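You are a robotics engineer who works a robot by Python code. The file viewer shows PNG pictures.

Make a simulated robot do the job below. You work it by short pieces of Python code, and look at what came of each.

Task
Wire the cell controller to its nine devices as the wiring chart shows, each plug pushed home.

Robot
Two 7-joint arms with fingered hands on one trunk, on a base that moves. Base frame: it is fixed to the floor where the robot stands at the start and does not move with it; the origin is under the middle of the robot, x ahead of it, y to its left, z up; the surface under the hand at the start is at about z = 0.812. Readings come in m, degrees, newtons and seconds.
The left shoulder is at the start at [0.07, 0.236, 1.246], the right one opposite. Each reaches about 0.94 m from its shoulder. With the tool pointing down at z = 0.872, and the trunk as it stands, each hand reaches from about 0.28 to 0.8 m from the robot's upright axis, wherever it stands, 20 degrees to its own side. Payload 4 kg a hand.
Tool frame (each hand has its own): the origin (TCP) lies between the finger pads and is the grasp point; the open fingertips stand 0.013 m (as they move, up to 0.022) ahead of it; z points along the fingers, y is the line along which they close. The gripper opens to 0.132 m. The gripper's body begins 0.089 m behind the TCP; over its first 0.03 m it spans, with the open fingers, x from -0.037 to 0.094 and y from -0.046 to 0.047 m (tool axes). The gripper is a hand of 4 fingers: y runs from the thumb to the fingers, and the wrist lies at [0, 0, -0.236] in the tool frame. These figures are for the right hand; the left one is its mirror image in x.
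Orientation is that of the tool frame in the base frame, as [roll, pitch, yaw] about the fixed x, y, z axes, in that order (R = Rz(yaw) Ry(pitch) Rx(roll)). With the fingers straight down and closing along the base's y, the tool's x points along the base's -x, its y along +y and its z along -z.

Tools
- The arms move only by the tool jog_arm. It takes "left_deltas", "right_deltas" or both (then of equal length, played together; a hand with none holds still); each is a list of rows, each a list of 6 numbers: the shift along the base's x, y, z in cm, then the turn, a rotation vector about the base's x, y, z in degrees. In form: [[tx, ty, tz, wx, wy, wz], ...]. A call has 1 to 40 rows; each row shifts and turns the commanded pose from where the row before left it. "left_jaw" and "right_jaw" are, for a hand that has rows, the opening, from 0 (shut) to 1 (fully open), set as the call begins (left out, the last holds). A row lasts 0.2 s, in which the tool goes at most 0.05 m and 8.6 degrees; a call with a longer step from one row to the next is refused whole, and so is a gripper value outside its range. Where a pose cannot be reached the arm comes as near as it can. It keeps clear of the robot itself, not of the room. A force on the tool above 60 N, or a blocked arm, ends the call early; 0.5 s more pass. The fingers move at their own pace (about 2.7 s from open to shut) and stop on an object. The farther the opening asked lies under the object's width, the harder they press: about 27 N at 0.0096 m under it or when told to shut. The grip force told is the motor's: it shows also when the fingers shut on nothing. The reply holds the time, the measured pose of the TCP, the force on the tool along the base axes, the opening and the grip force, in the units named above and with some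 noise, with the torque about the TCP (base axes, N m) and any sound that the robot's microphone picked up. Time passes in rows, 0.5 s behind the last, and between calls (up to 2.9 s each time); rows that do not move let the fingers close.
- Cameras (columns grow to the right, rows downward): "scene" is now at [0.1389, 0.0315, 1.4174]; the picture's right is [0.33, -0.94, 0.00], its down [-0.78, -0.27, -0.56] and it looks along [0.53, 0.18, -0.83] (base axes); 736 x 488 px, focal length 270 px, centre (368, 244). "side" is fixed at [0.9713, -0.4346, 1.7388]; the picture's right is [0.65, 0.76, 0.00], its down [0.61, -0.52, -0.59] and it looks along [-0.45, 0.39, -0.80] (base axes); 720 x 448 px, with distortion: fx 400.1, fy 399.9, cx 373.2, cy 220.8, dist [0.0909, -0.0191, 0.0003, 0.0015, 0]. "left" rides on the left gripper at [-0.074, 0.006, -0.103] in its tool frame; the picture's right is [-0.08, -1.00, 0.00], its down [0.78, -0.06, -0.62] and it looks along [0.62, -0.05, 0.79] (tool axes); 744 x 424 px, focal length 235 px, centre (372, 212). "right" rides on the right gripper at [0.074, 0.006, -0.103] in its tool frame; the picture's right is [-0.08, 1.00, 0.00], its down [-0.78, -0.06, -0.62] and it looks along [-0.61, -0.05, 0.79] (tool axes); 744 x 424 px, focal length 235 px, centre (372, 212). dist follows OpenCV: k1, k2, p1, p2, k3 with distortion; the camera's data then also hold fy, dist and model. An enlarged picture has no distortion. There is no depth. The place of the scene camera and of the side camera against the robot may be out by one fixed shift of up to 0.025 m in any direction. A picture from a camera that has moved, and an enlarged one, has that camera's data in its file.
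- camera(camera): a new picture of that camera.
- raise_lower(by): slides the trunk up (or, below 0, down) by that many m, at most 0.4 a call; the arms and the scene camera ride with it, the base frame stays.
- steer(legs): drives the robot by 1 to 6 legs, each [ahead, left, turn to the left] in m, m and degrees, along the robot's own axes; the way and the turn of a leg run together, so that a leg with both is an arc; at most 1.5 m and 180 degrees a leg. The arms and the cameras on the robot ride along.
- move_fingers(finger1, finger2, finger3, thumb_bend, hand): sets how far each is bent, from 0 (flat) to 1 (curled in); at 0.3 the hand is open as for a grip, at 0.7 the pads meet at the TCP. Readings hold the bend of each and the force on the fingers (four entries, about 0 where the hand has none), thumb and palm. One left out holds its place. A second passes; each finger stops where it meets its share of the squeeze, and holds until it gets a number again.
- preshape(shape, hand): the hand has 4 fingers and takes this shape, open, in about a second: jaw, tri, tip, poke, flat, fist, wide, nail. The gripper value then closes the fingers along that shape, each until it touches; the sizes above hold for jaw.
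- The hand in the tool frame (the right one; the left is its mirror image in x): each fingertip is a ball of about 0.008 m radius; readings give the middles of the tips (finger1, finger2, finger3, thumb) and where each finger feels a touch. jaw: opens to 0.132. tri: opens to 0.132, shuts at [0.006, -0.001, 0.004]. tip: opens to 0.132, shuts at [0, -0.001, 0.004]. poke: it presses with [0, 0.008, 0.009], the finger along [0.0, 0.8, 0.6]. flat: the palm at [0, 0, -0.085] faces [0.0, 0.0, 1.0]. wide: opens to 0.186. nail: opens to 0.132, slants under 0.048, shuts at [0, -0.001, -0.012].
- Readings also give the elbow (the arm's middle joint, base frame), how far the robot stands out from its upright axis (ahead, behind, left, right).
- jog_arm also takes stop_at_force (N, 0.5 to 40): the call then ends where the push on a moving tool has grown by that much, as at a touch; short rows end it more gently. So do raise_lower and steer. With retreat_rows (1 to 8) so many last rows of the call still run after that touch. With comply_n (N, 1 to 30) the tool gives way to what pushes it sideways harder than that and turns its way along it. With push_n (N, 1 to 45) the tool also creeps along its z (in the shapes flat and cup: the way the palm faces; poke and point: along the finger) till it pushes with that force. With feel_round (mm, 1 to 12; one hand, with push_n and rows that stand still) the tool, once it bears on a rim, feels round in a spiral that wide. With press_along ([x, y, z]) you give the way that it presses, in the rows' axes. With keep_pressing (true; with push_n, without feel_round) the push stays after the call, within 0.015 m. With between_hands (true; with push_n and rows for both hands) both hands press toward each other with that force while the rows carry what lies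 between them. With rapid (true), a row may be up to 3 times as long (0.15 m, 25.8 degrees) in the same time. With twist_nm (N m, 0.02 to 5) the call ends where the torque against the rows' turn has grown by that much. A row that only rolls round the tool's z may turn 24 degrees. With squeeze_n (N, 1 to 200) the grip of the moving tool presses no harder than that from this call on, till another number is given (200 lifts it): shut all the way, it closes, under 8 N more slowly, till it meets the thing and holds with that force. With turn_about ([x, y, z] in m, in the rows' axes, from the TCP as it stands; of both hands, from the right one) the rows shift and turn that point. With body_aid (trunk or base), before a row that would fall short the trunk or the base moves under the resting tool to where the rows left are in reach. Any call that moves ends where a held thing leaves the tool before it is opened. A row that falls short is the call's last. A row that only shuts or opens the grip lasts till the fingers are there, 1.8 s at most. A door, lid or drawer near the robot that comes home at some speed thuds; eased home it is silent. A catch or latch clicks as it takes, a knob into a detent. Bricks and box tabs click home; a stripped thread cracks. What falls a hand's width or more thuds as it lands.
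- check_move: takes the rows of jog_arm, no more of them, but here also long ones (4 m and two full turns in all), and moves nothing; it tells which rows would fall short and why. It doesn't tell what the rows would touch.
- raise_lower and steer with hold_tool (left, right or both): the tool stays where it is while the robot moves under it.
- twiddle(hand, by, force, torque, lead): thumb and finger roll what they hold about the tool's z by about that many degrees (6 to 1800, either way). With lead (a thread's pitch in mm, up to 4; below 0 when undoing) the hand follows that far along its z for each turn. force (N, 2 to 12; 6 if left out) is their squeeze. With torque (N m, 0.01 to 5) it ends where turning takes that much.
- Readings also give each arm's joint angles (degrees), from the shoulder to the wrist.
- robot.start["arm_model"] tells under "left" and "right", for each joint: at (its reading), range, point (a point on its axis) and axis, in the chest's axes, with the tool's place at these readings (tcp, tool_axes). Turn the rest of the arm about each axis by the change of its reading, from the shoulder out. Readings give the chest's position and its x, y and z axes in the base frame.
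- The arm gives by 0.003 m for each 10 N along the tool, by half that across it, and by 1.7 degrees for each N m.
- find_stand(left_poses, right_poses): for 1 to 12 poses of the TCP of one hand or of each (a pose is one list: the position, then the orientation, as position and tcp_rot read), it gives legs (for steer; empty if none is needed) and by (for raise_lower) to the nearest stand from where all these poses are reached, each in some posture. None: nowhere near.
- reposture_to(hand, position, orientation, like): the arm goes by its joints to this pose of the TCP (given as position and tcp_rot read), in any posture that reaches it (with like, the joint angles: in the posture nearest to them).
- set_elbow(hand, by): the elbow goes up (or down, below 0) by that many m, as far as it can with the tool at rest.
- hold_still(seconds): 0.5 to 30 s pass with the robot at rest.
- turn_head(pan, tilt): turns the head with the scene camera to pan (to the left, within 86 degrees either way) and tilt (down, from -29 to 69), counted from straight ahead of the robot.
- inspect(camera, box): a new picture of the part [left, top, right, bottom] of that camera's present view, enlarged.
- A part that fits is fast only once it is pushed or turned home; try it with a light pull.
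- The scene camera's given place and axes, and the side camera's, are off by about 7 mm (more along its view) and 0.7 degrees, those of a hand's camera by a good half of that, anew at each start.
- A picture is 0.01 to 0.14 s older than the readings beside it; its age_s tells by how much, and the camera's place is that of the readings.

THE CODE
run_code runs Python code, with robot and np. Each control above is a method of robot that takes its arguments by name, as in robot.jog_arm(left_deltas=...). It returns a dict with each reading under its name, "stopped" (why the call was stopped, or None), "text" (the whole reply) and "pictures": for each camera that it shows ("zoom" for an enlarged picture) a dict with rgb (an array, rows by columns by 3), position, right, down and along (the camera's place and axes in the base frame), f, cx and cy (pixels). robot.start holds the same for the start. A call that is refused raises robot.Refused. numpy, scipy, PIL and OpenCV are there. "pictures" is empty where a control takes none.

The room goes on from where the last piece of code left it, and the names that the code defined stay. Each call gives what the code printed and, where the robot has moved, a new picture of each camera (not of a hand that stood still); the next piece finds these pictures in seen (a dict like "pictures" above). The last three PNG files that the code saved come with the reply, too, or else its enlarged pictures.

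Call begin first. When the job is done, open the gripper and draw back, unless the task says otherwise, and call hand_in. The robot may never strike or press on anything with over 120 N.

Request:
begin()

```text
The code runs in /workdir/runs/start0.
t: 0.0
left_position: [0.371, 0.4189, 1.1321]
left_tcp_rot: [-179.9, 0.0, 180.0]
left_ft_force: [-0.3, -0.2, -1.2]
left_ft_torque: [0.0, -0.01, -0.01]
left_gripper_width: 0.1317
left_grip_force: 0.0
left_shape: jaw
left_bend: [0.3, 0.3, 0.3, 0.3]
left_finger forces: [0.1, 0.0, 0.0, 0.0, 0.1, 0.0]
left_fingertips: [[-0.0227, 0.0738, 0.0053], [0.0001, 0.0743, 0.0046], [0.0228, 0.0744, 0.0048], [-0.0001, -0.0757, 0.004]]
left_joint angles: [4.9, 133.0, 4.2, 124.1, -69.6, 39.8, -138.7]
left_elbow: [0.08, 0.4888, 1.4894]
right_position: [0.41, -0.0138, 1.0646]
right_tcp_rot: [-180.0, 0.0, 180.0]
right_ft_force: [-0.1, -0.1, 0.0]
right_ft_torque: [0.01, 0.02, -0.02]
right_gripper_width: 0.1321
right_grip_force: 0.0
right_shape: jaw
right_bend: [0.3, 0.3, 0.3, 0.3]
right_finger forces: [0.0, 0.0, 0.1, 0.1, 0.0, 0.0]
right_fingertips: [[0.0231, 0.0736, 0.0054], [-0.0006, 0.0744, 0.0052], [-0.0232, 0.0738, 0.0055], [0.0001, -0.0747, 0.0038]]
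right_joint angles: [115.1, 16.2, -92.6, 114.7, -83.7, 23.6, 99.4]
right_elbow: [0.382, -0.3006, 1.3869]
trunk travel left (down, up): [-0.725, 0.215]
robot x, y, heading: [0.0022, 0.0005, -0.1]
stands out: [0.472, 0.288, 0.574, 0.36]
chest position: [0.0036, 0.0028, 1.2467]
chest axes: [[1.0, 0.0, -0.0027], [0.0, 1.0, -0.0014], [0.0027, 0.0014, 1.0]]
head pan, tilt: [19.1, 55.7]
at 0 s; pictures: scene, right, left, side
```

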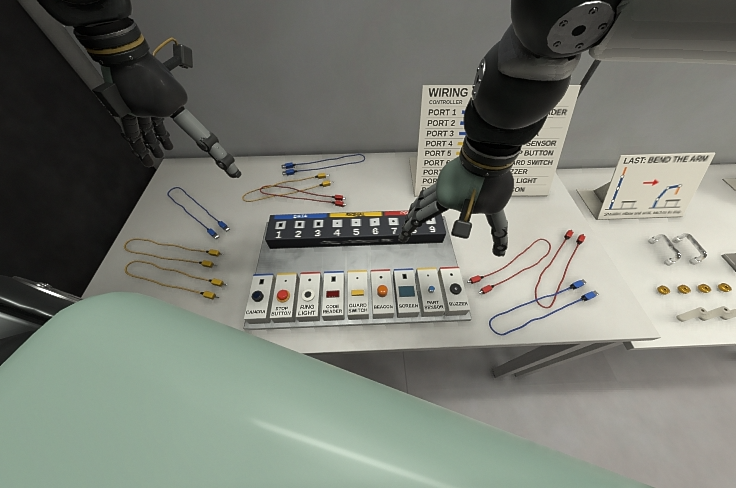

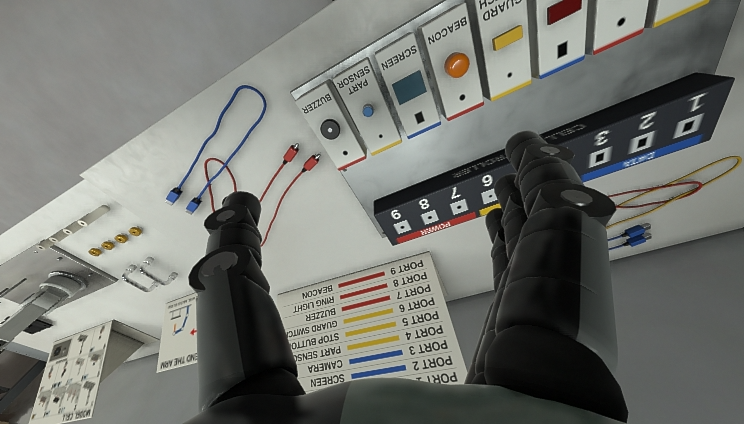

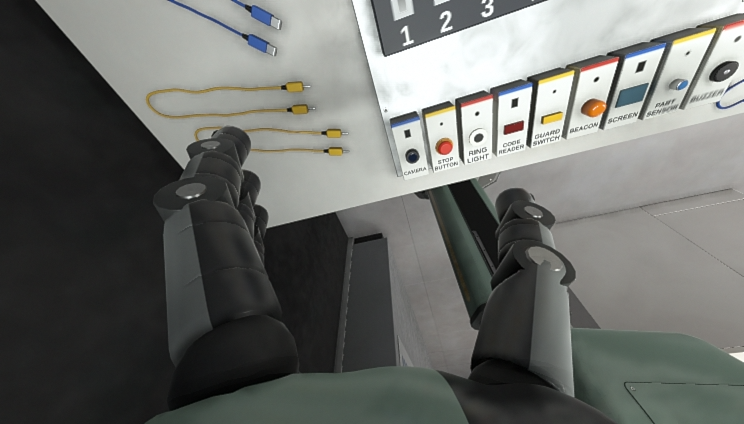

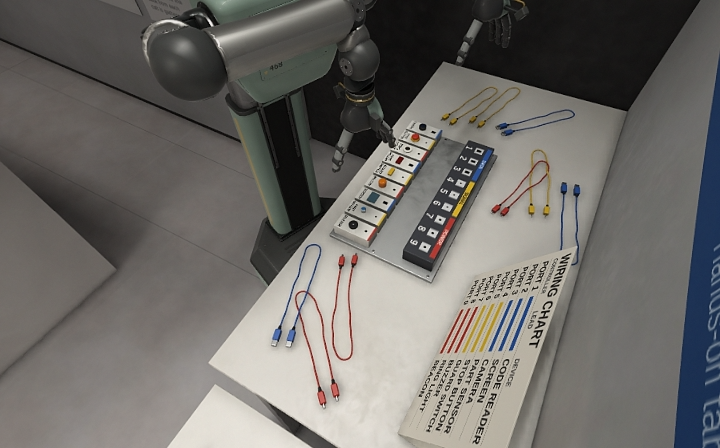

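```python
import cv2
from PIL import Image
print(robot.start.keys())
def save(pic,name):
    Image.fromarray(pic['rgb']).save(name)
r=robot.inspect(camera='side',box=[390,230,600,448]); save(r['pictures']['zoom'],'a.png')
r=robot.inspect(camera='side',box=[320,110,510,290]); save(r['pictures']['zoom'],'b.png')
r=robot.inspect(camera='scene',box=[230,190,490,345]); save(r['pictures']['zoom'],'c.png')
print({k:v for k,v in r['pictures']['zoom'].items() if k!='rgb'}, r['pictures']['zoom']['rgb'].shape)
for k,p in robot.start['pictures'].items():
    print(k,{a:b for a,b in p.items() if a!='rgb'})
print(robot.start['arm_model'])
```

```text
dict_keys(['stopped', 'text', 't', 'left_position', 'left_tcp_rot', 'left_ft_force', 'left_ft_torque', 'left_gripper_width', 'left_grip_force', 'left_shape', 'left_bend', 'left_finger forces', 'left_fingertips', 'left_joint angles', 'left_elbow', 'right_position', 'right_tcp_rot', 'right_ft_force', 'right_ft_torque', 'right_gripper_width', 'right_grip_force', 'right_shape', 'right_bend', 'right_finger forces', 'right_fingertips', 'right_joint angles', 'right_elbow', 'trunk travel left (down, up)', 'robot x, y, heading', 'stands out', 'chest position', 'chest axes', 'head pan, tilt', 'pictures', 'arm_model'])
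{'position': array([0.1389, 0.0315, 1.4174]), 'right': array([ 3.278e-01, -9.448e-01,  4.000e-04]), 'down': array([-0.7816, -0.2714, -0.5616]), 'along': array([ 0.5307,  0.1838, -0.8274]), 'f': 763.6, 'cx': 390.6, 'cy': 177.5, 'age_s': 0.048} (488, 736, 3)
scene {'position': array([0.1389, 0.0315, 1.4174]), 'right': array([ 3.278e-01, -9.448e-01,  4.000e-04]), 'down': array([-0.7816, -0.2714, -0.5616]), 'along': array([ 0.5307,  0.1838, -0.8274]), 'f': 269.8, 'cx': 368.0, 'cy': 244.0, 'age_s': 0.048}
right {'position': array([ 0.3368, -0.0086,  1.1671]), 'right': array([ 0.0774,  0.997 , -0.001 ]), 'down': array([ 0.7864, -0.0604,  0.6148]), 'along': array([ 0.6129, -0.0483, -0.7887]), 'f': 235.4, 'cx': 372.0, 'cy': 212.0, 'age_s': 0.028}
left {'position': array([0.4461, 0.4249, 1.2379]), 'right': array([ 7.830e-02, -9.969e-01,  6.000e-04]), 'down': array([-0.7838, -0.0613,  0.6181]), 'along': array([-0.6161, -0.0488, -0.7861]), 'f': 235.4, 'cx': 372.0, 'cy': 212.0, 'age_s': 0.046}
side {'position': array([ 0.9713, -0.4346,  1.7388]), 'right': array([0.6494, 0.7604, 0.    ]), 'down': array([ 0.6116, -0.5224, -0.5941]), 'along': array([-0.4518,  0.3859, -0.8044]), 'f': 400.1, 'cx': 373.2, 'cy': 220.8, 'fy': 399.9, 'dist': array([ 0.0909, -0.0191,  0.0003,  0.0015,  0.    ]), 'model': 'radial', 'age_s': 0.044}
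{'left': {'at': [4.94, 132.97, 4.2, 124.1, -69.63, 39.77, -138.65], 'range': [[-66.0, 170.0], [-23.0, 147.0], [-147.0, 147.0], [2.0, 144.0], [-84.0, 84.0], [-115.0, 115.0], [-172.0, 172.0]], 'point': [[0.0666, 0.1606, 0.0007], [0.0666, 0.2338, 0.0008], [0.0603, 0.31, 0.0716], [0.0766, 0.4861, 0.2414], [0.3313, 0.3778, 0.1877], [0.3648, 0.4155, 0.1276], [0.365, 0.4156, 0.0726]], 'axis': [[0.0, -1.0, -0.0014], [0.996, -0.0001, 0.0888], [0.0606, -0.7307, -0.68], [0.1378, 0.6808, -0.7194], [-0.5041, -0.577, -0.6426], [-0.7513, 0.6599, -0.0031], [-0.0049, -0.0008, 1.0]], 'slides': [False, False, False, False, False, False, False], 'tcp': [0.3659, 0.4157, -0.1088], 'tool_axes': [[-1.0, -0.0009, -0.0049], [-0.0009, 1.0, 0.0008], [0.0049, 0.0008, -1.0]]}, 'right': {'at': [115.09, 16.19, -92.62, 114.74, -83.66, 23.64, 99.35], 'range': [[-66.0, 170.0], [-23.0, 147.0], [-147.0, 147.0], [2.0, 144.0], [-84.0, 84.0], [-115.0, 115.0], [-172.0, 172.0]], 'point': [[0.0666, -0.164, 0.0002], [0.0667, -0.2372, 0.0001], [0.1572, -0.2663, 0.0428], [0.3769, -0.3041, 0.1448], [0.3724, -0.0226, 0.1295], [0.4038, -0.0174, 0.0577], [0.404, -0.0173, 0.0027]], 'axis': [[0.0, -1.0, -0.0014], [0.4265, 0.0012, -0.9045], [0.8686, -0.2793, 0.4092], [-0.4145, 0.0427, 0.909], [0.9025, 0.1478, 0.4046], [-0.1621, 0.9868, 0.0012], [0.0037, 0.0018, -1.0]], 'slides': [False, False, False, False, False, False, False], 'tcp': [0.4046, -0.017, -0.1786], 'tool_axes': [[-1.0, 0.0004, -0.0037], [0.0004, 1.0, 0.0018], [0.0037, 0.0018, -1.0]]}}
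at 0 s; pictures: a.png, b.png, c.png
```

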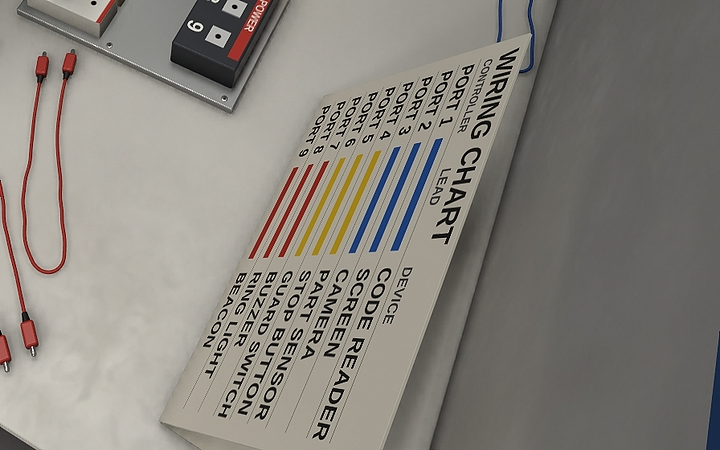

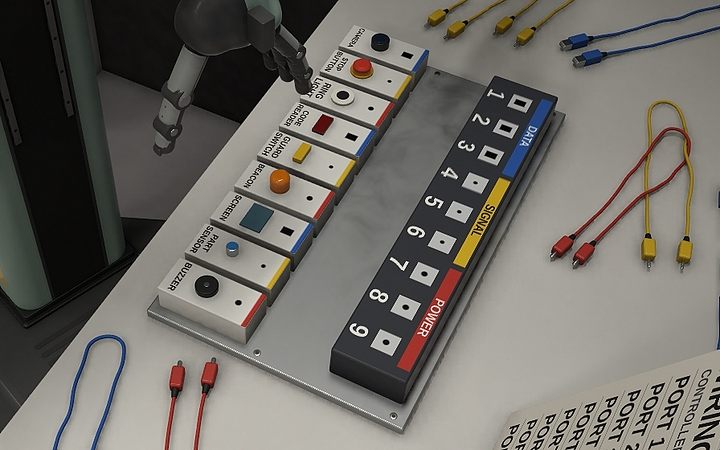

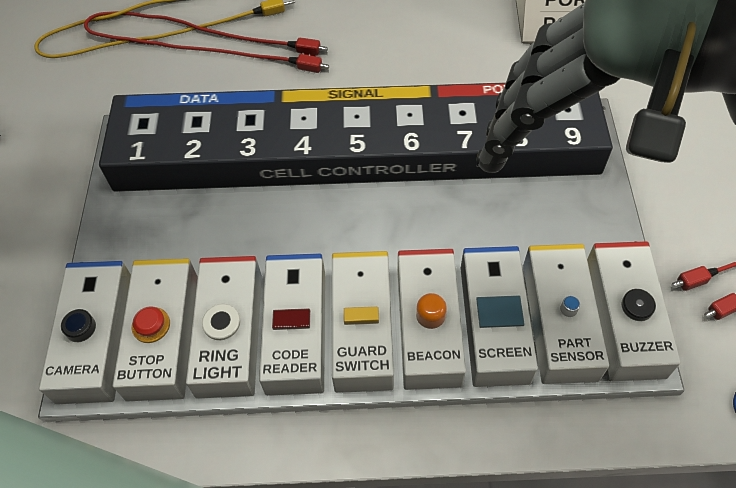

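```python
r=robot.inspect(camera='left',box=[230,0,370,170]); save(r['pictures']['zoom'],'a.png')
r=robot.inspect(camera='right',box=[150,120,340,230]); save(r['pictures']['zoom'],'b.png')
r=robot.inspect(camera='scene',box=[230,140,380,220]); save(r['pictures']['zoom'],'c.png')
print(robot.start['text'][:300])
import time
```

```text
t: 0.0
left_position: [0.371, 0.4189, 1.1321]
left_tcp_rot: [-179.9, 0.0, 180.0]
left_ft_force: [-0.3, -0.2, -1.2]
left_ft_torque: [0.0, -0.01, -0.01]
left_gripper_width: 0.1317
left_grip_force: 0.0
left_shape: jaw
left_bend: [0.3, 0.3, 0.3, 0.3]
left_finger forces: [0.1, 0.0, 0.0, 0.0, 0.1, 0.0]
le
at 0 s; pictures: a.png, b.png, c.png
```

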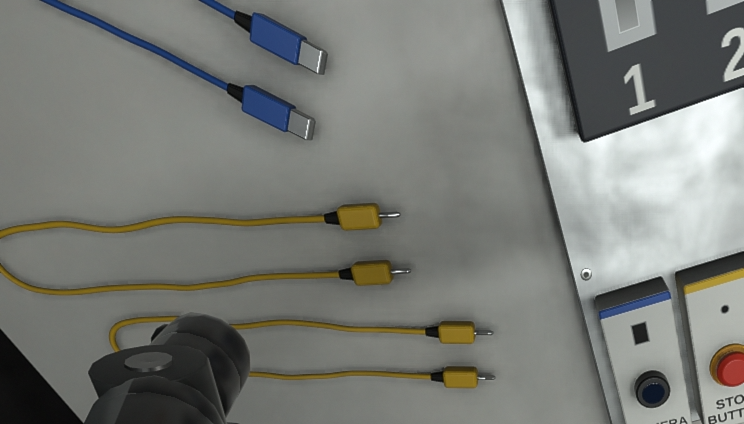

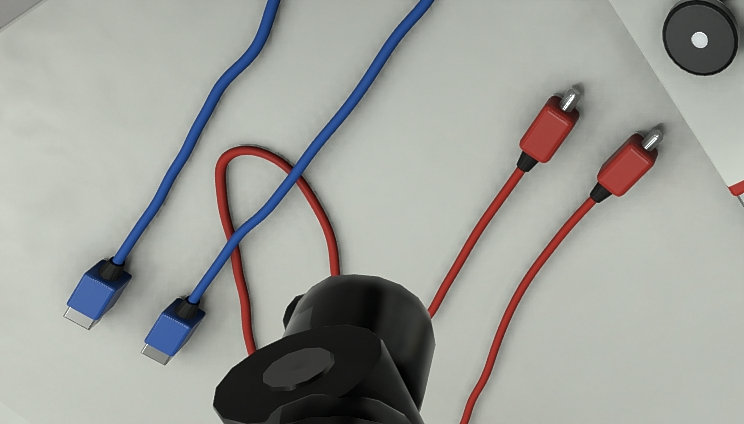

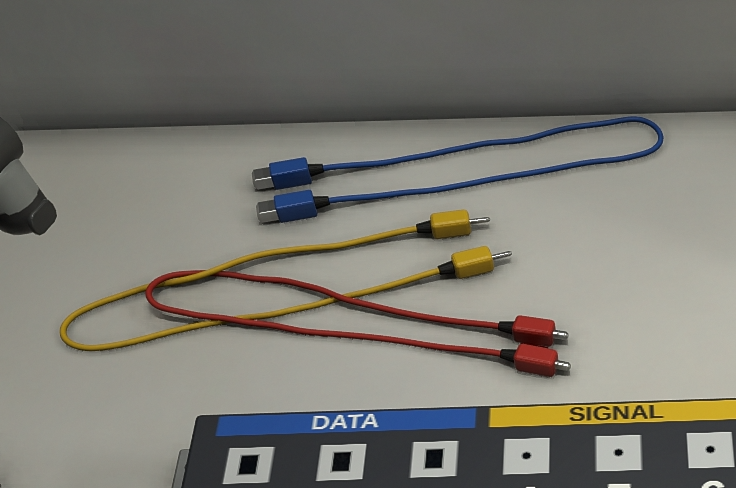

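```python
from scipy.spatial.transform import Rotation as Rot
np.set_printoptions(precision=4,suppress=True,linewidth=160)
def ray(p,u,v):
    if 'dist' in p and p.get('dist') is not None:
        K=np.array([[p['f'],0,p['cx']],[0,p.get('fy',p['f']),p['cy']],[0,0,1]])
        x,y=cv2.undistortPoints(np.array([[[u,v]]],float),K,np.array(p['dist']))[0,0]
    else:
        x=(u-p['cx'])/p['f']; y=(v-p['cy'])/p['f']
    d=p['along']+x*p['right']+y*p['down']
    return np.array(p['position']),d/np.linalg.norm(d)
def onz(p,u,v,z):
    o,d=ray(p,u,v); return o+d*(z-o[2])/d[2]
def proj(p,X):
    X=np.asarray(X,float); d=X-p['position']
    return np.stack([p['cx']+p['f']*(d@p['right'])/(d@p['along']),p['cy']+p['f']*(d@p['down'])/(d@p['along'])],-1)
def tri(rs):
    A=np.zeros((3,3));b=np.zeros(3)
    for o,d in rs:
        M=np.eye(3)-np.outer(d,d);A+=M;b+=M@o
    X=np.linalg.solve(A,b)
    return X,[float(np.linalg.norm(np.cross(X-o,d))) for o,d in rs]
S=robot.start['pictures']
for n,a,b,c in [('port1',(280,225),(470,151),(690,127)),('port9',(431,219),(425,246),(403,227)),('buz',(452,272),(383,229),(345,153)),('code',(333,277),(413,163),(563,49))]:
    print(n,tri([ray(S['scene'],*a),ray(S['side'],*b),ray(S['right'],*c)]))
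for n,u,v in [('blueL',224,226),('y1',214,252),('y2',207,264),('y3',217,282),('y4',209,295),('bfar',288,166),('yfar',323,177),('rfar',340,198),('r1',476,279),('r2',487,289),('r3',568,234),('b',578,284),('tabFL',158,159),('tabNL',85,297),('tabNR',660,338),('tabFR',555,170)]:
    print(n,onz(S['scene'],u,v,0.815))
for sh in ['tip','nail','tri']:
    r=robot.preshape(shape=sh,hand='left'); print(sh,r['left_fingertips'],r['left_bend'],r['left_gripper_width'])
r=robot.preshape(shape='tip',hand='left')
r=robot.jog_arm(left_deltas=[[0]*6]*10,left_jaw=0.2); print(r['left_fingertips'],r['left_bend'],r['left_gripper_width'])
```

```text
port1 (array([0.47  , 0.3872, 0.8652]), [0.003921215779019138, 0.0012365082128537302, 0.003577364805310913])
port9 (array([0.6247, 0.0279, 0.8581]), [0.005836447349548918, 0.009125990465219292, 0.008421211017627666])
buz (array([ 0.4931, -0.0416,  0.8526]), [0.015416823948164413, 0.0387492644377649, 0.025545343191492008])
code (array([0.3821, 0.21  , 0.8521]), [0.0076479170057700075, 0.015561141749524408, 0.01391009648013639])
blueL [0.4499 0.5699 0.815 ]
y1 [0.3675 0.5417 0.815 ]
y2 [0.331  0.5356 0.815 ]
y3 [0.2965 0.4795 0.815 ]
y4 [0.2613 0.4762 0.815 ]
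bfar [0.7361 0.5227 0.815 ]
yfar [0.7256 0.3894 0.815 ]
rfar [0.6575 0.3016 0.815 ]
r1 [ 0.514  -0.1222  0.815 ]
r2 [ 0.4954 -0.1505  0.815 ]
r3 [ 0.7386 -0.3469  0.815 ]
b [ 0.5822 -0.3601  0.815 ]
tabFL [0.6219 0.9615 0.815 ]
tabNL [0.1603 0.7516 0.815 ]
tabNR [ 0.5001 -0.5183  0.815 ]
tabFR [ 1.0091 -0.3235  0.815 ]
tip [[-0.0224, 0.1, -0.0088], [0.0001, 0.0743, 0.0046], [0.0229, 0.1002, -0.0093], [0.0002, -0.0764, 0.0033]] [0.04, 0.3, 0.04, 0.25] 0.1318
nail [[-0.0223, 0.0998, -0.0102], [0.0001, 0.0743, 0.0046], [0.0236, 0.0996, -0.0103], [-0.0002, -0.076, 0.0038]] [0.02, 0.3, 0.02, 0.3] 0.1318
tri [[-0.0231, 0.0735, 0.007], [0.0001, 0.0743, 0.0046], [0.0236, 0.0996, -0.0103], [-0.0007, -0.075, 0.0032]] [0.28, 0.3, 0.02, 0.3] 0.1318
[[-0.0219, 0.1026, -0.0114], [0.0006, 0.0212, 0.0052], [0.0231, 0.1039, -0.0131], [0.0006, -0.0232, 0.0025]] [0.01, 0.62, 0.01, 0.62] 0.0273
at 9 s; pictures: scene, left, side
```

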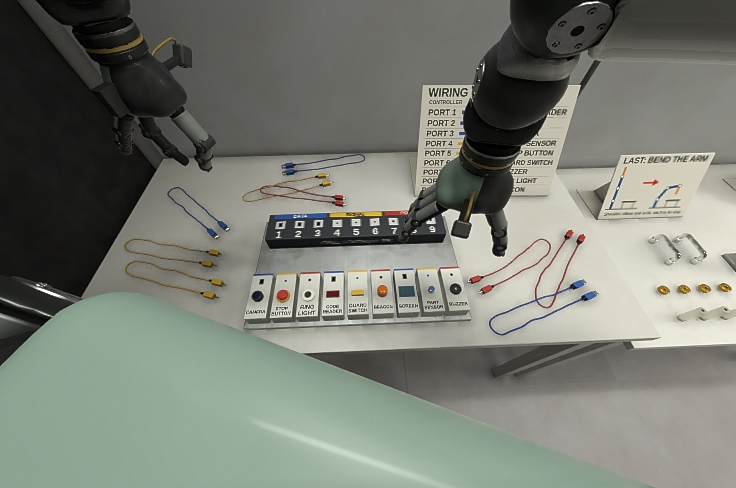

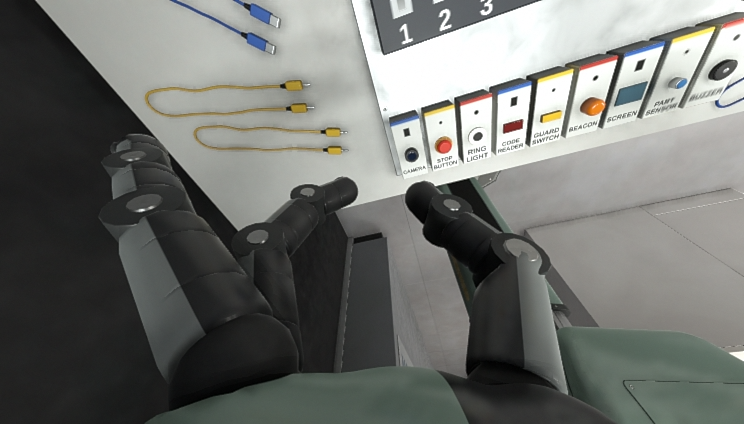

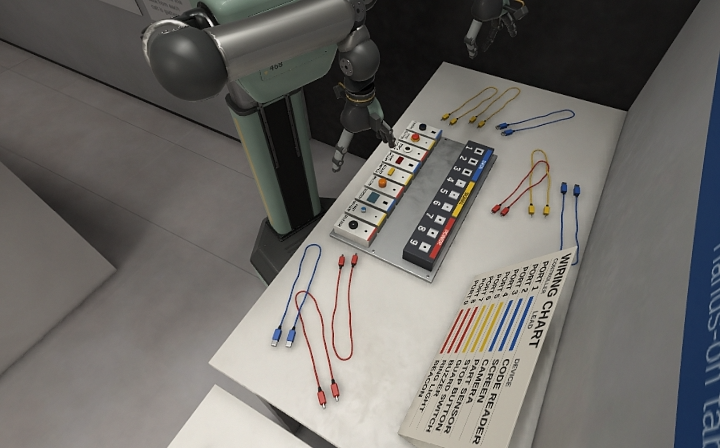

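```python
r=robot.jog_arm(left_deltas=[[0]*6]*6,left_jaw=0.11); print(r['left_fingertips'],r['left_bend'],r['left_gripper_width'])
r=robot.inspect(camera='left',box=[270,130,490,270]); save(r['pictures']['zoom'],'a.png')
r=robot.preshape(shape='nail',hand='left')
r=robot.jog_arm(left_deltas=[[0]*6]*12,left_jaw=0.11); print(r['left_fingertips'],r['left_bend'],r['left_gripper_width'])
r=robot.inspect(camera='left',box=[270,130,490,270]); save(r['pictures']['zoom'],'b.png')
r=robot.inspect(camera='scene',box=[70,40,250,190]); save(r['pictures']['zoom'],'c.png')
```

```text
[[-0.0219, 0.1026, -0.0114], [0.0, 0.0149, 0.0051], [0.0229, 0.1023, -0.0119], [0.0005, -0.0176, 0.0025]] [0.01, 0.66, 0.01, 0.65] 0.0146
[[-0.023, 0.1012, -0.0105], [-0.0006, 0.015, -0.0101], [0.0229, 0.1023, -0.0119], [0.0, -0.0167, -0.013]] [0.02, 0.71, 0.01, 0.55] 0.0149
at 17 s; pictures: scene, left, side, a.png, b.png, c.png
```

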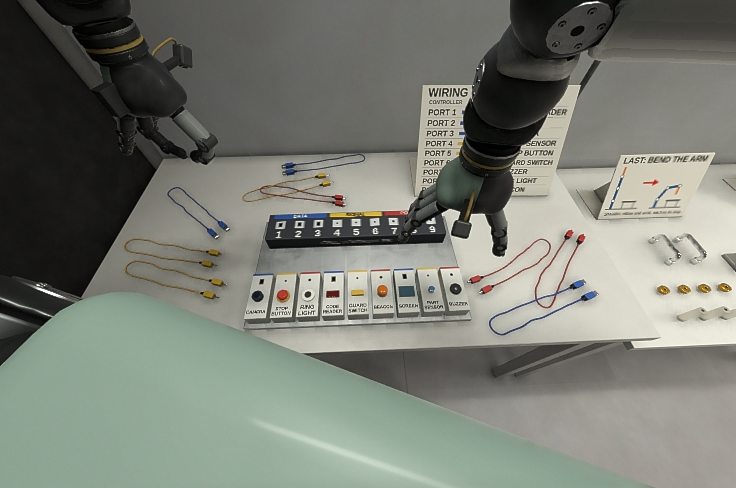

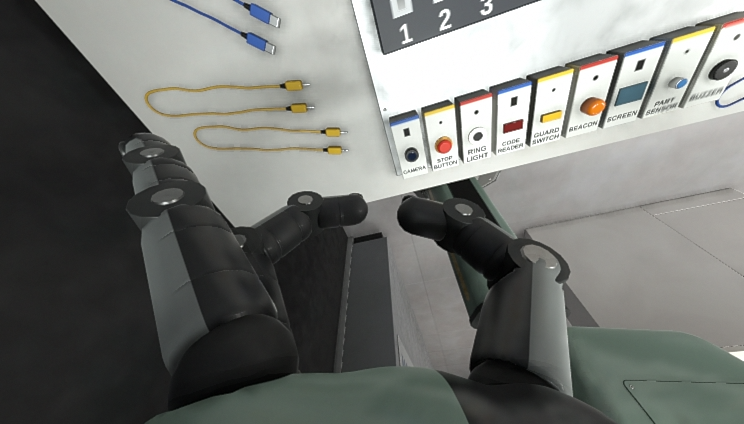

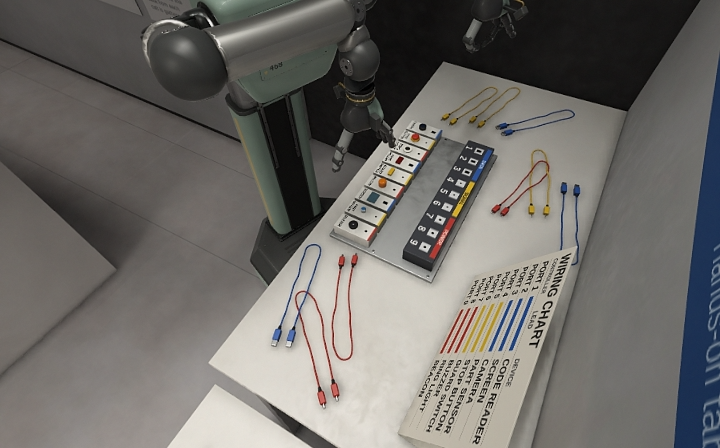

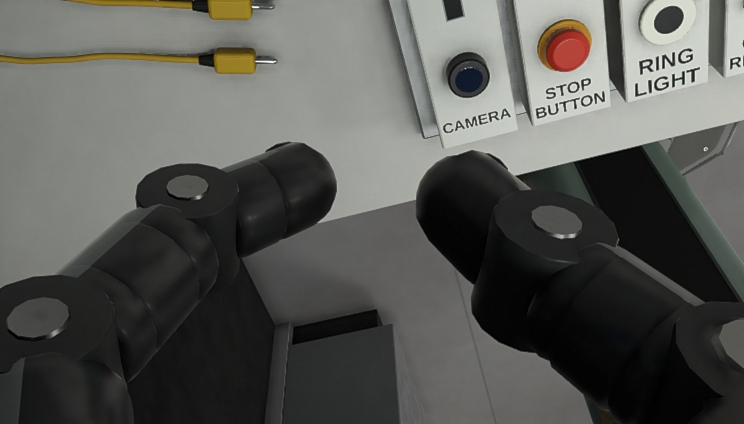

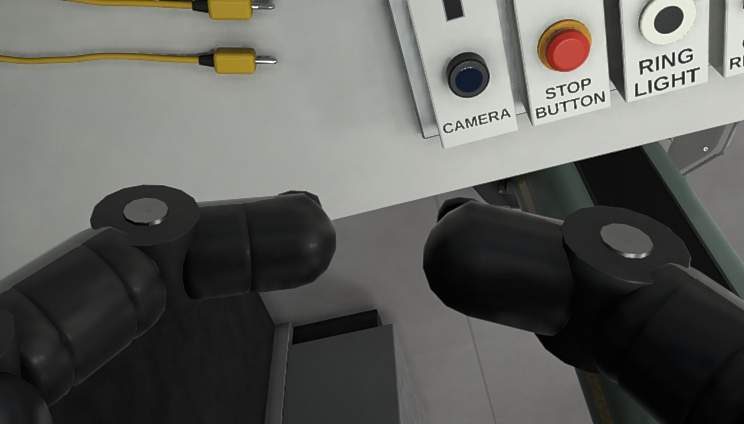

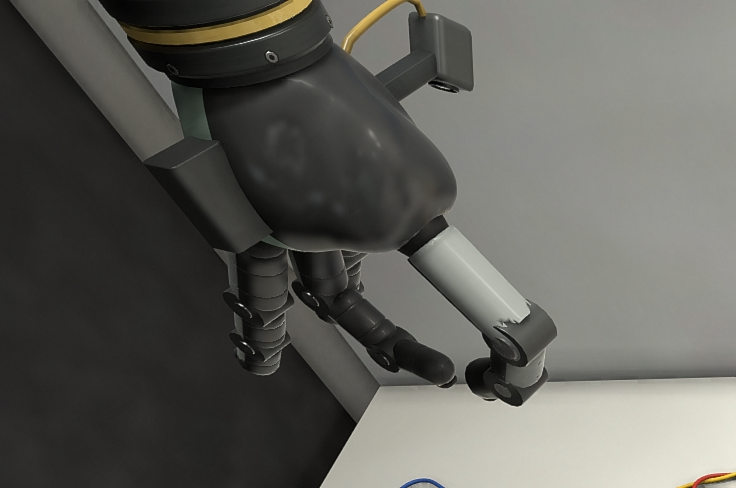

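```python
ST={'r':None}
def upd(r):
    if 'left_position' in r: ST['r']=r
    return r
upd(r if 'left_position' in r else robot.hold_still(seconds=0.5))
UP=np.array([0,0,1.])
def unit(v): v=np.asarray(v,float); return v/np.linalg.norm(v)
def pose(h,r=None):
    r=r or ST['r']
    return np.array(r[h+'_position']),Rot.from_euler('xyz',r[h+'_tcp_rot'],degrees=True).as_matrix()
def hd(a): return np.array([np.cos(np.radians(a)),np.sin(np.radians(a)),0])
def Rt(h,phi,tau):
    c=hd(phi);t=np.radians(tau)
    z=np.sin(t)*c-np.cos(t)*UP; cs=np.cos(t)*c+np.sin(t)*UP
    x=cs if h=='right' else -cs
    return np.stack([x,np.cross(z,x),z],1)
def eul(R): return Rot.from_matrix(R).as_euler('xyz',degrees=True).tolist()
def mkrows(p0,R0,p1,R1,sc=3.0,sd=7.0):
    d=(np.asarray(p1)-p0)*100; w=Rot.from_matrix(R1@R0.T).as_rotvec(degrees=True)
    n=max(1,int(np.ceil(max(np.linalg.norm(d)/sc,np.linalg.norm(w)/sd))))
    return [list(np.r_[d/n,w/n].astype(float))]*n
def brief(h,r=None):
    r=r or ST['r']
    print(h,'t',r['t'],'p',r[h+'_position'],'rot',r[h+'_tcp_rot'],'F',r[h+'_ft_force'],'w',r[h+'_gripper_width'],'g',r[h+'_grip_force'],'q',r[h+'_joint angles'],'STOP:' if r['stopped'] else '',r['stopped'] or '')
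def extra(r):
    keys=set(k for k in r.keys())
    out=[l for l in r['text'].split('\n') if l.split(':')[0] not in robot.start or l.startswith('stopped')]
    out=[l for l in out if l.strip()]
    if out: print('   >>',' | '.join(out))
def jog(h,rows,**kw):
    if 'jaw' in kw: kw[h+'_jaw']=kw.pop('jaw')
    r=None
    for i in range(0,len(rows),40):
        r=upd(robot.jog_arm(**{h+'_deltas':[[float(x) for x in q] for q in rows[i:i+40]]},**kw)); extra(r)
        if r['stopped']: break
    return r
def path(h,wps,sc=3.0,sd=7.0):
    p0,R0=pose(h); rows=[]
    for p1,R1 in wps:
        p1=p0 if p1 is None else np.asarray(p1,float); R1=R0 if R1 is None else R1
        rows+=mkrows(p0,R0,p1,R1,sc,sd); p0,R0=p1,R1
    return rows
def go(h,p=None,R=None,sc=3.0,sd=7.0,**kw):
    return jog(h,path(h,[(p,R)],sc,sd),**kw)
def chk(h,wps):
    r=robot.check_move(**{h+'_deltas':path(h,wps,8,20)}); print(r['text'])
def cam(n):
    r=robot.camera(camera=n); return r['pictures'][n]
def zoom(n,box,name=None):
    r=robot.inspect(camera=n,box=[int(round(b)) for b in box]); p=r['pictures']['zoom']
    if name: save(p,name)
    return p
r=upd(robot.preshape(shape='tip',hand='left'))
chk('left',[([0.42,0.42,1.03],Rt('left',20,38))])
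chk('right',[([0.40,-0.25,1.12],Rt('right',180,0))])
print(robot.camera(camera='left').keys())
```

```text
left hand would fall short: row 3 (row 3: joint 4 at its end (1 is at the shoulder); short by 0.031 m and 12.0 degrees; the last pose is in reach with the trunk moved by 0.1 m; with body_aid the robot looks for a place from which the rows are in reach)
left fingertips at the last pose, as now bent (base frame): [[0.396, 0.519, 1.054], [0.399, 0.49, 1.026], [0.361, 0.509, 1.026], [0.448, 0.354, 1.027]]
every row is in reach
right fingertips at the last pose, as now bent (base frame): [[0.377, -0.178, 1.116], [0.4, -0.178, 1.116], [0.423, -0.178, 1.116], [0.4, -0.327, 1.117]]
dict_keys(['stopped', 'text', 'taken', 'pictures'])
at 18 s; pictures: scene, left, side
```

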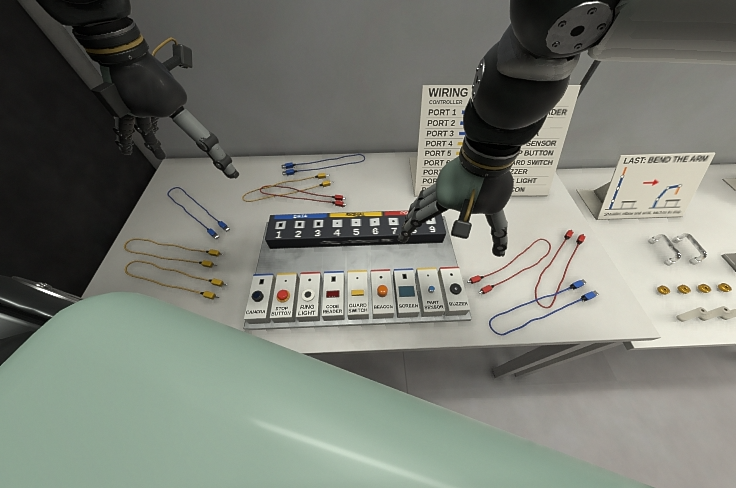

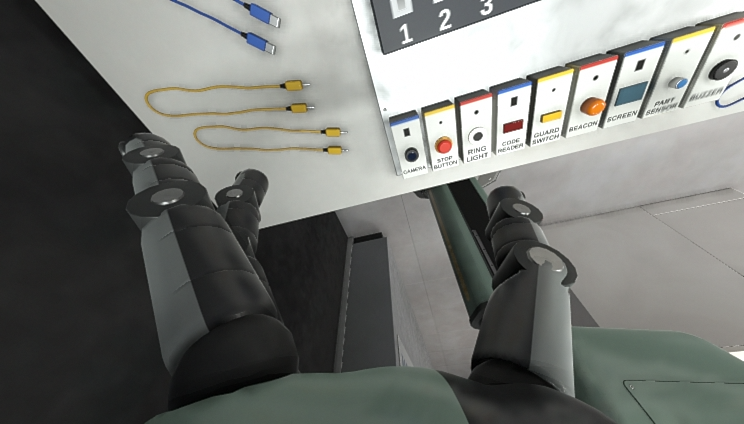

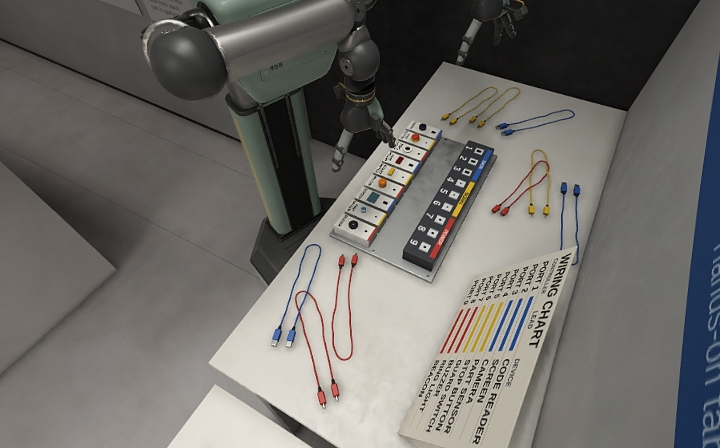

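```python
from scipy.optimize import least_squares
AM=robot.start['arm_model']
def _rod(a,t):
    K=np.array([[0,-a[2],a[1]],[a[2],0,-a[0]],[-a[1],a[0],0]]); return np.eye(3)+np.sin(t)*K+(1-np.cos(t))*K@K
_M={h:dict(at=np.array(AM[h]['at']),pt=np.array(AM[h]['point']),ax=np.array([unit(a) for a in AM[h]['axis']]),tcp=np.array(AM[h]['tcp']),R=np.array(AM[h]['tool_axes']).T,rg=np.array(AM[h]['range'])) for h in AM}
def fk(h,q,full=False):
    m=_M[h];R=np.eye(3);t=np.zeros(3);P=[];A=[]
    for i in range(7):
        P.append(R@m['pt'][i]+t);A.append(R@m['ax'][i])
        Ri=_rod(m['ax'][i],np.radians(q[i]-m['at'][i])); t=t+R@(m['pt'][i]-Ri@m['pt'][i]); R=R@Ri
    if full: return R@m['tcp']+t,R@m['R'],np.array(P),np.array(A)
    return R@m['tcp']+t,R@m['R']
def chest(r=None):
    r=r or ST['r']; return np.array(r['chest position']),np.array(r['chest axes']).T
for h in ['left','right']:
    c,C=chest(); p,R=fk(h,ST['r'][h+'_joint angles']); print(c+C@p,pose(h)[0],eul(C@R))
r=upd(robot.raise_lower(by=0.1)); brief('left'); brief('right')
chk('left',[([0.50,0.42,1.03],Rt('left',20,38))])
chk('right',[([0.45,-0.25,1.15],Rt('right',180,0))])
```

```text
[0.3677 0.4168 1.1371] [0.3707 0.417  1.1337] [-179.91150679505162, 0.06250774822520727, 179.9649772540172]
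[ 0.4074 -0.0141  1.0671] [ 0.4098 -0.0136  1.0643] [-179.97847676581836, 0.02138529934002023, 179.96426513849855]
left t 20.1 p [0.372, 0.4181, 1.2321] rot [-179.7, -0.2, -180.0] F [0.1, 0.7, 0.9] w 0.1319 g 0.1 q [5.1, 132.9, 4.4, 124.3, -69.9, 40.0, -138.5]  
right t 20.1 p [0.4111, -0.0143, 1.1643] rot [-180.0, -0.1, 180.0] F [0.0, -0.7, -0.1] w 0.1321 g 0.1 q [115.1, 16.1, -92.7, 114.6, -83.7, 23.7, 99.2]  
every row is in reach
left fingertips at the last pose, as now bent (base frame): [[0.475, 0.518, 1.055], [0.476, 0.49, 1.028], [0.439, 0.507, 1.028], [0.527, 0.35, 1.029]]
every row is in reach
right fingertips at the last pose, as now bent (base frame): [[0.425, -0.177, 1.146], [0.448, -0.177, 1.146], [0.471, -0.177, 1.146], [0.448, -0.326, 1.147]]
at 20 s; pictures: scene, right, left, side
```

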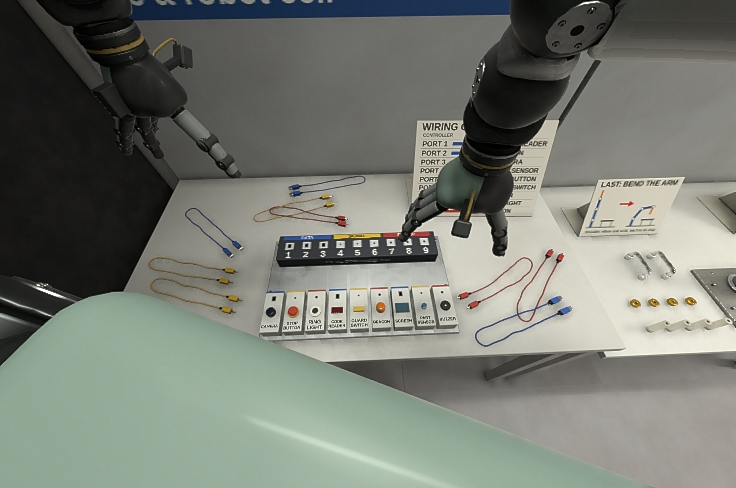

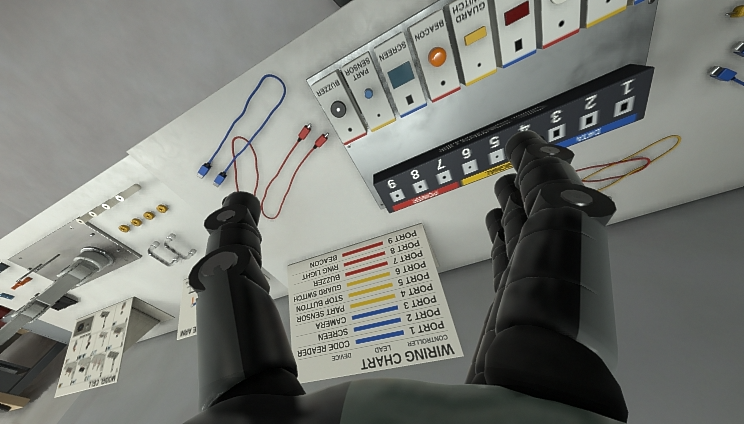

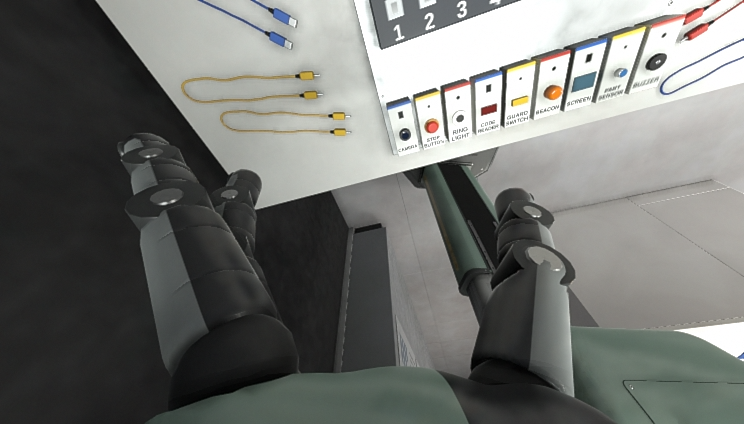

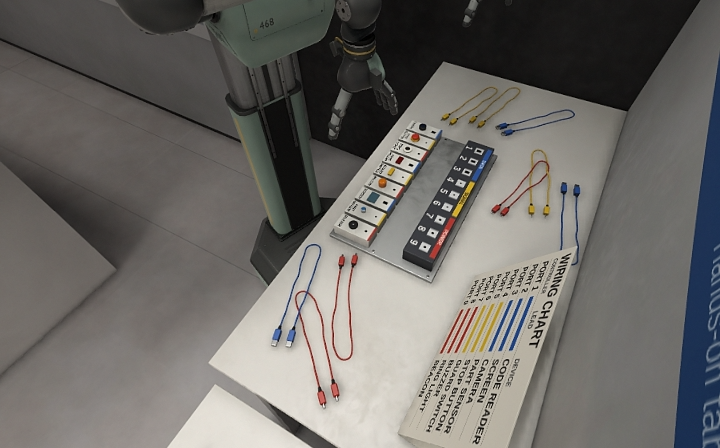

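```python
r=jog('right',path('right',[([0.45,-0.2,1.18],Rt('right',270,0)),([0.48,-0.25,1.15],Rt('right',10,10)),([0.53,-0.2,1.05],Rt('right',20,38))])); brief('right')
r=upd(robot.preshape(shape='tip',hand='right'))
r=go('left',[0.50,0.42,1.03],Rt('left',20,38)); brief('left')
```

```text
>> right joints allow a turn about the tool's z of: [310.0, -30.0]
right t 27.3 p [0.5289, -0.2006, 1.0513] rot [179.7, -37.7, 20.1] F [-0.9, -1.1, 0.2] w 0.1321 g 0.0 q [110.3, 60.2, -123.0, 132.4, -44.7, -30.0, -139.3]  
   >> left joints allow a turn about the tool's z of: [70.0, -290.0]
left t 30.5 p [0.5014, 0.4213, 1.0305] rot [179.7, 38.0, -159.9] F [0.4, 0.8, -0.1] w 0.1319 g 0.1 q [-34.5, 116.2, 8.5, 131.2, -40.2, -37.1, -114.0]
at 31 s; pictures: scene, right, left, side
```

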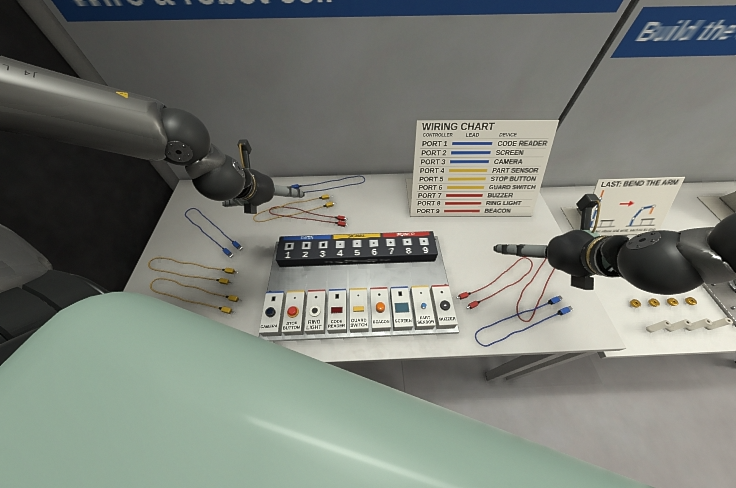

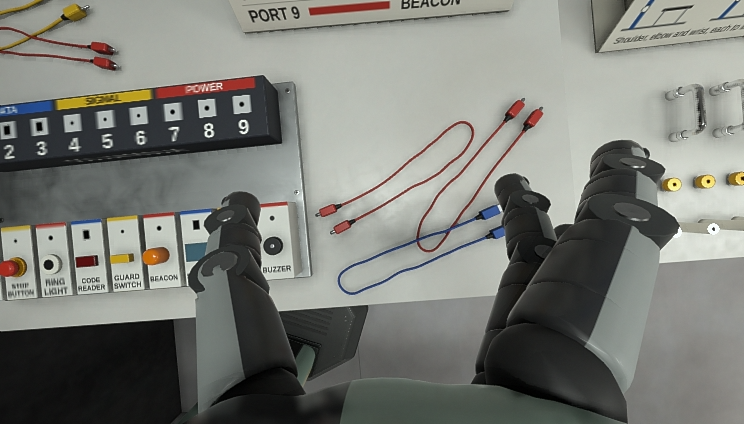

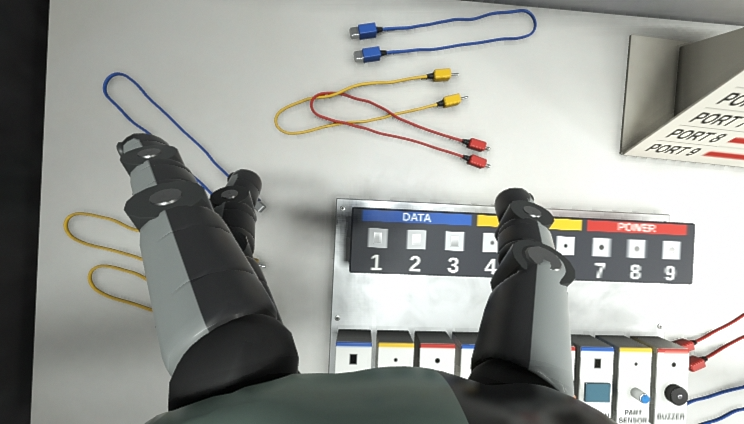

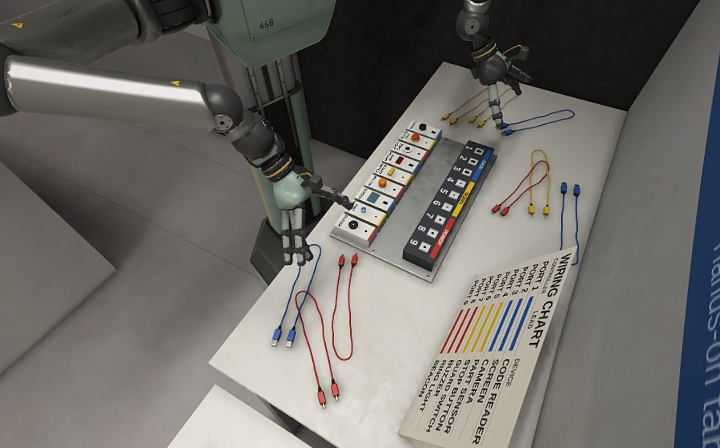

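```python
L=seen['left'];Rr=seen['right']
for n,a,b in [('p4',(492,242),(72,122)),('p6',(566,245),(139,115)),('p7',(602,247),(173,111)),('p9',(672,250),(241,104)),('d3',(437,360),(48,234))]:
    print(n,tri([ray(L,*a),ray(Rr,*b)]))
z1=zoom('left',[350,200,510,290],'a.png')
z2=zoom('left',[330,10,500,110],'b.png')
z3=zoom('right',[290,170,410,250],'c.png')
```

```text
p4 (array([0.5252, 0.2519, 0.8592]), [0.0022989006433756427, 0.0022989006433756913])
p6 (array([0.5614, 0.1587, 0.8591]), [0.002389905177301628, 0.002389905177301836])
p7 (array([0.5794, 0.1122, 0.8591]), [0.0017953918864175421, 0.0017953918864177325])
p9 (array([0.6147, 0.0207, 0.8594]), [0.002005832436222747, 0.002005832436222679])
d3 (array([0.3556, 0.2527, 0.8526]), [0.0006272972358144207, 0.0006272972358143105])
at 31 s; pictures: a.png, b.png, c.png
```

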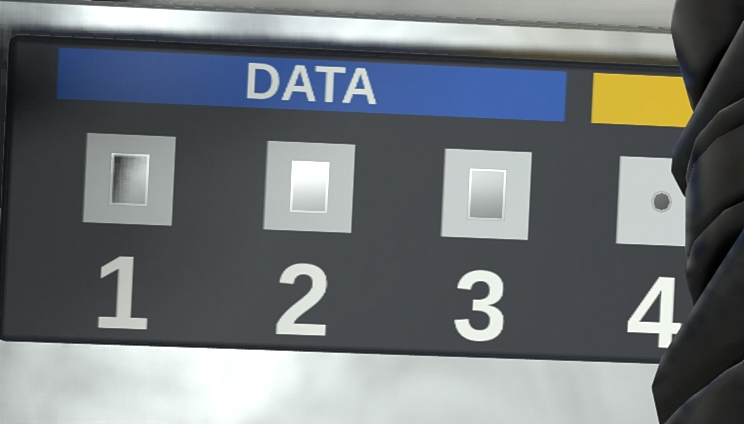

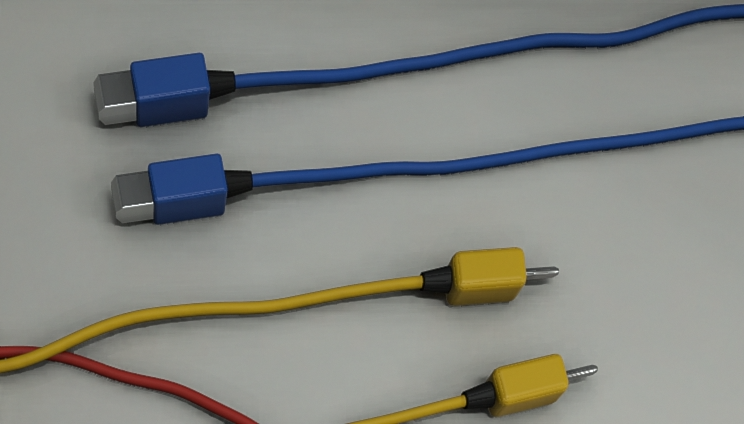

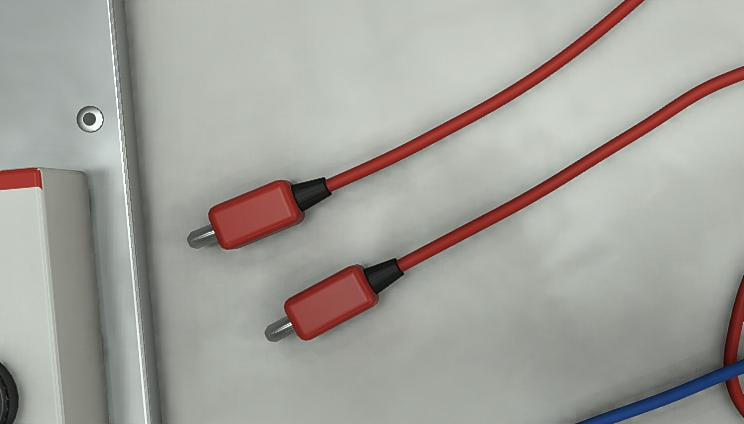

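```python
r=jog('right',[[0]*6]*10,jaw=0.15); print(r['right_fingertips'],r['right_bend'])
for b in [0.3,0.5,0.7,0.85,1.0]:
    r=upd(robot.move_fingers(finger1=b,finger3=b,hand='right')); r=upd(robot.hold_still(seconds=0.5)); print(b,r['right_fingertips'],r['right_bend'],r['right_finger forces'],r['right_gripper_width'],r['right_shape'])
z=zoom('side',[240,140,380,280],'a.png')
z=zoom('scene',[470,180,640,300],'b.png')
```

```text
>> left_mean force: [0.0, -0.17, -0.16] | right_mean force: [-0.01, -0.09, -0.03] | right joints allow a turn about the tool's z of: [310.0, -30.0]
[[0.0229, 0.1018, -0.0106], [0.0, 0.0191, 0.0051], [-0.0229, 0.1023, -0.0117], [0.0001, -0.0198, 0.0029]] [0.01, 0.64, 0.01, 0.63]
0.3 [[0.0227, 0.0746, 0.0053], [0.0, 0.0191, 0.0051], [-0.0225, 0.0745, 0.0054], [0.0001, -0.0198, 0.0029]] [0.29, 0.64, 0.3, 0.63] [0.1, 0.0, 0.0, 0.0, 0.1, 0.0] 0.0822 fingers
0.5 [[0.0225, 0.0421, 0.0059], [0.0, 0.0191, 0.0051], [-0.0228, 0.0428, 0.0061], [0.0001, -0.0198, 0.0029]] [0.49, 0.64, 0.49, 0.63] [0.0, 0.0, 0.0, 0.0, 0.0, 0.0] 0.0515 fingers
0.7 [[0.0232, 0.0071, 0.0048], [0.0, 0.0191, 0.0051], [-0.0226, 0.008, 0.0051], [0.0001, -0.0198, 0.0029]] [0.7, 0.64, 0.7, 0.63] [0.1, 0.0, 0.0, 0.0, 0.0, 0.0] 0.0215 fingers
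0.85 [[0.0228, -0.0138, -0.0176], [0.0, 0.0191, 0.0051], [-0.023, -0.0151, -0.0163], [0.0001, -0.0198, 0.0029]] [0.85, 0.64, 0.85, 0.63] [0.1, 0.0, 0.0, 0.0, 0.1, 0.1] 0.0161 fingers
1.0 [[0.0231, -0.022, -0.0447], [0.0, 0.0191, 0.0051], [-0.0226, -0.0213, -0.044], [0.0001, -0.0198, 0.0029]] [1.0, 0.64, 1.0, 0.37] [0.0, 0.0, 0.0, 0.1, 0.0, 0.0] 0.0376 fingers
at 44 s; pictures: scene, right, side, a.png, b.png
```

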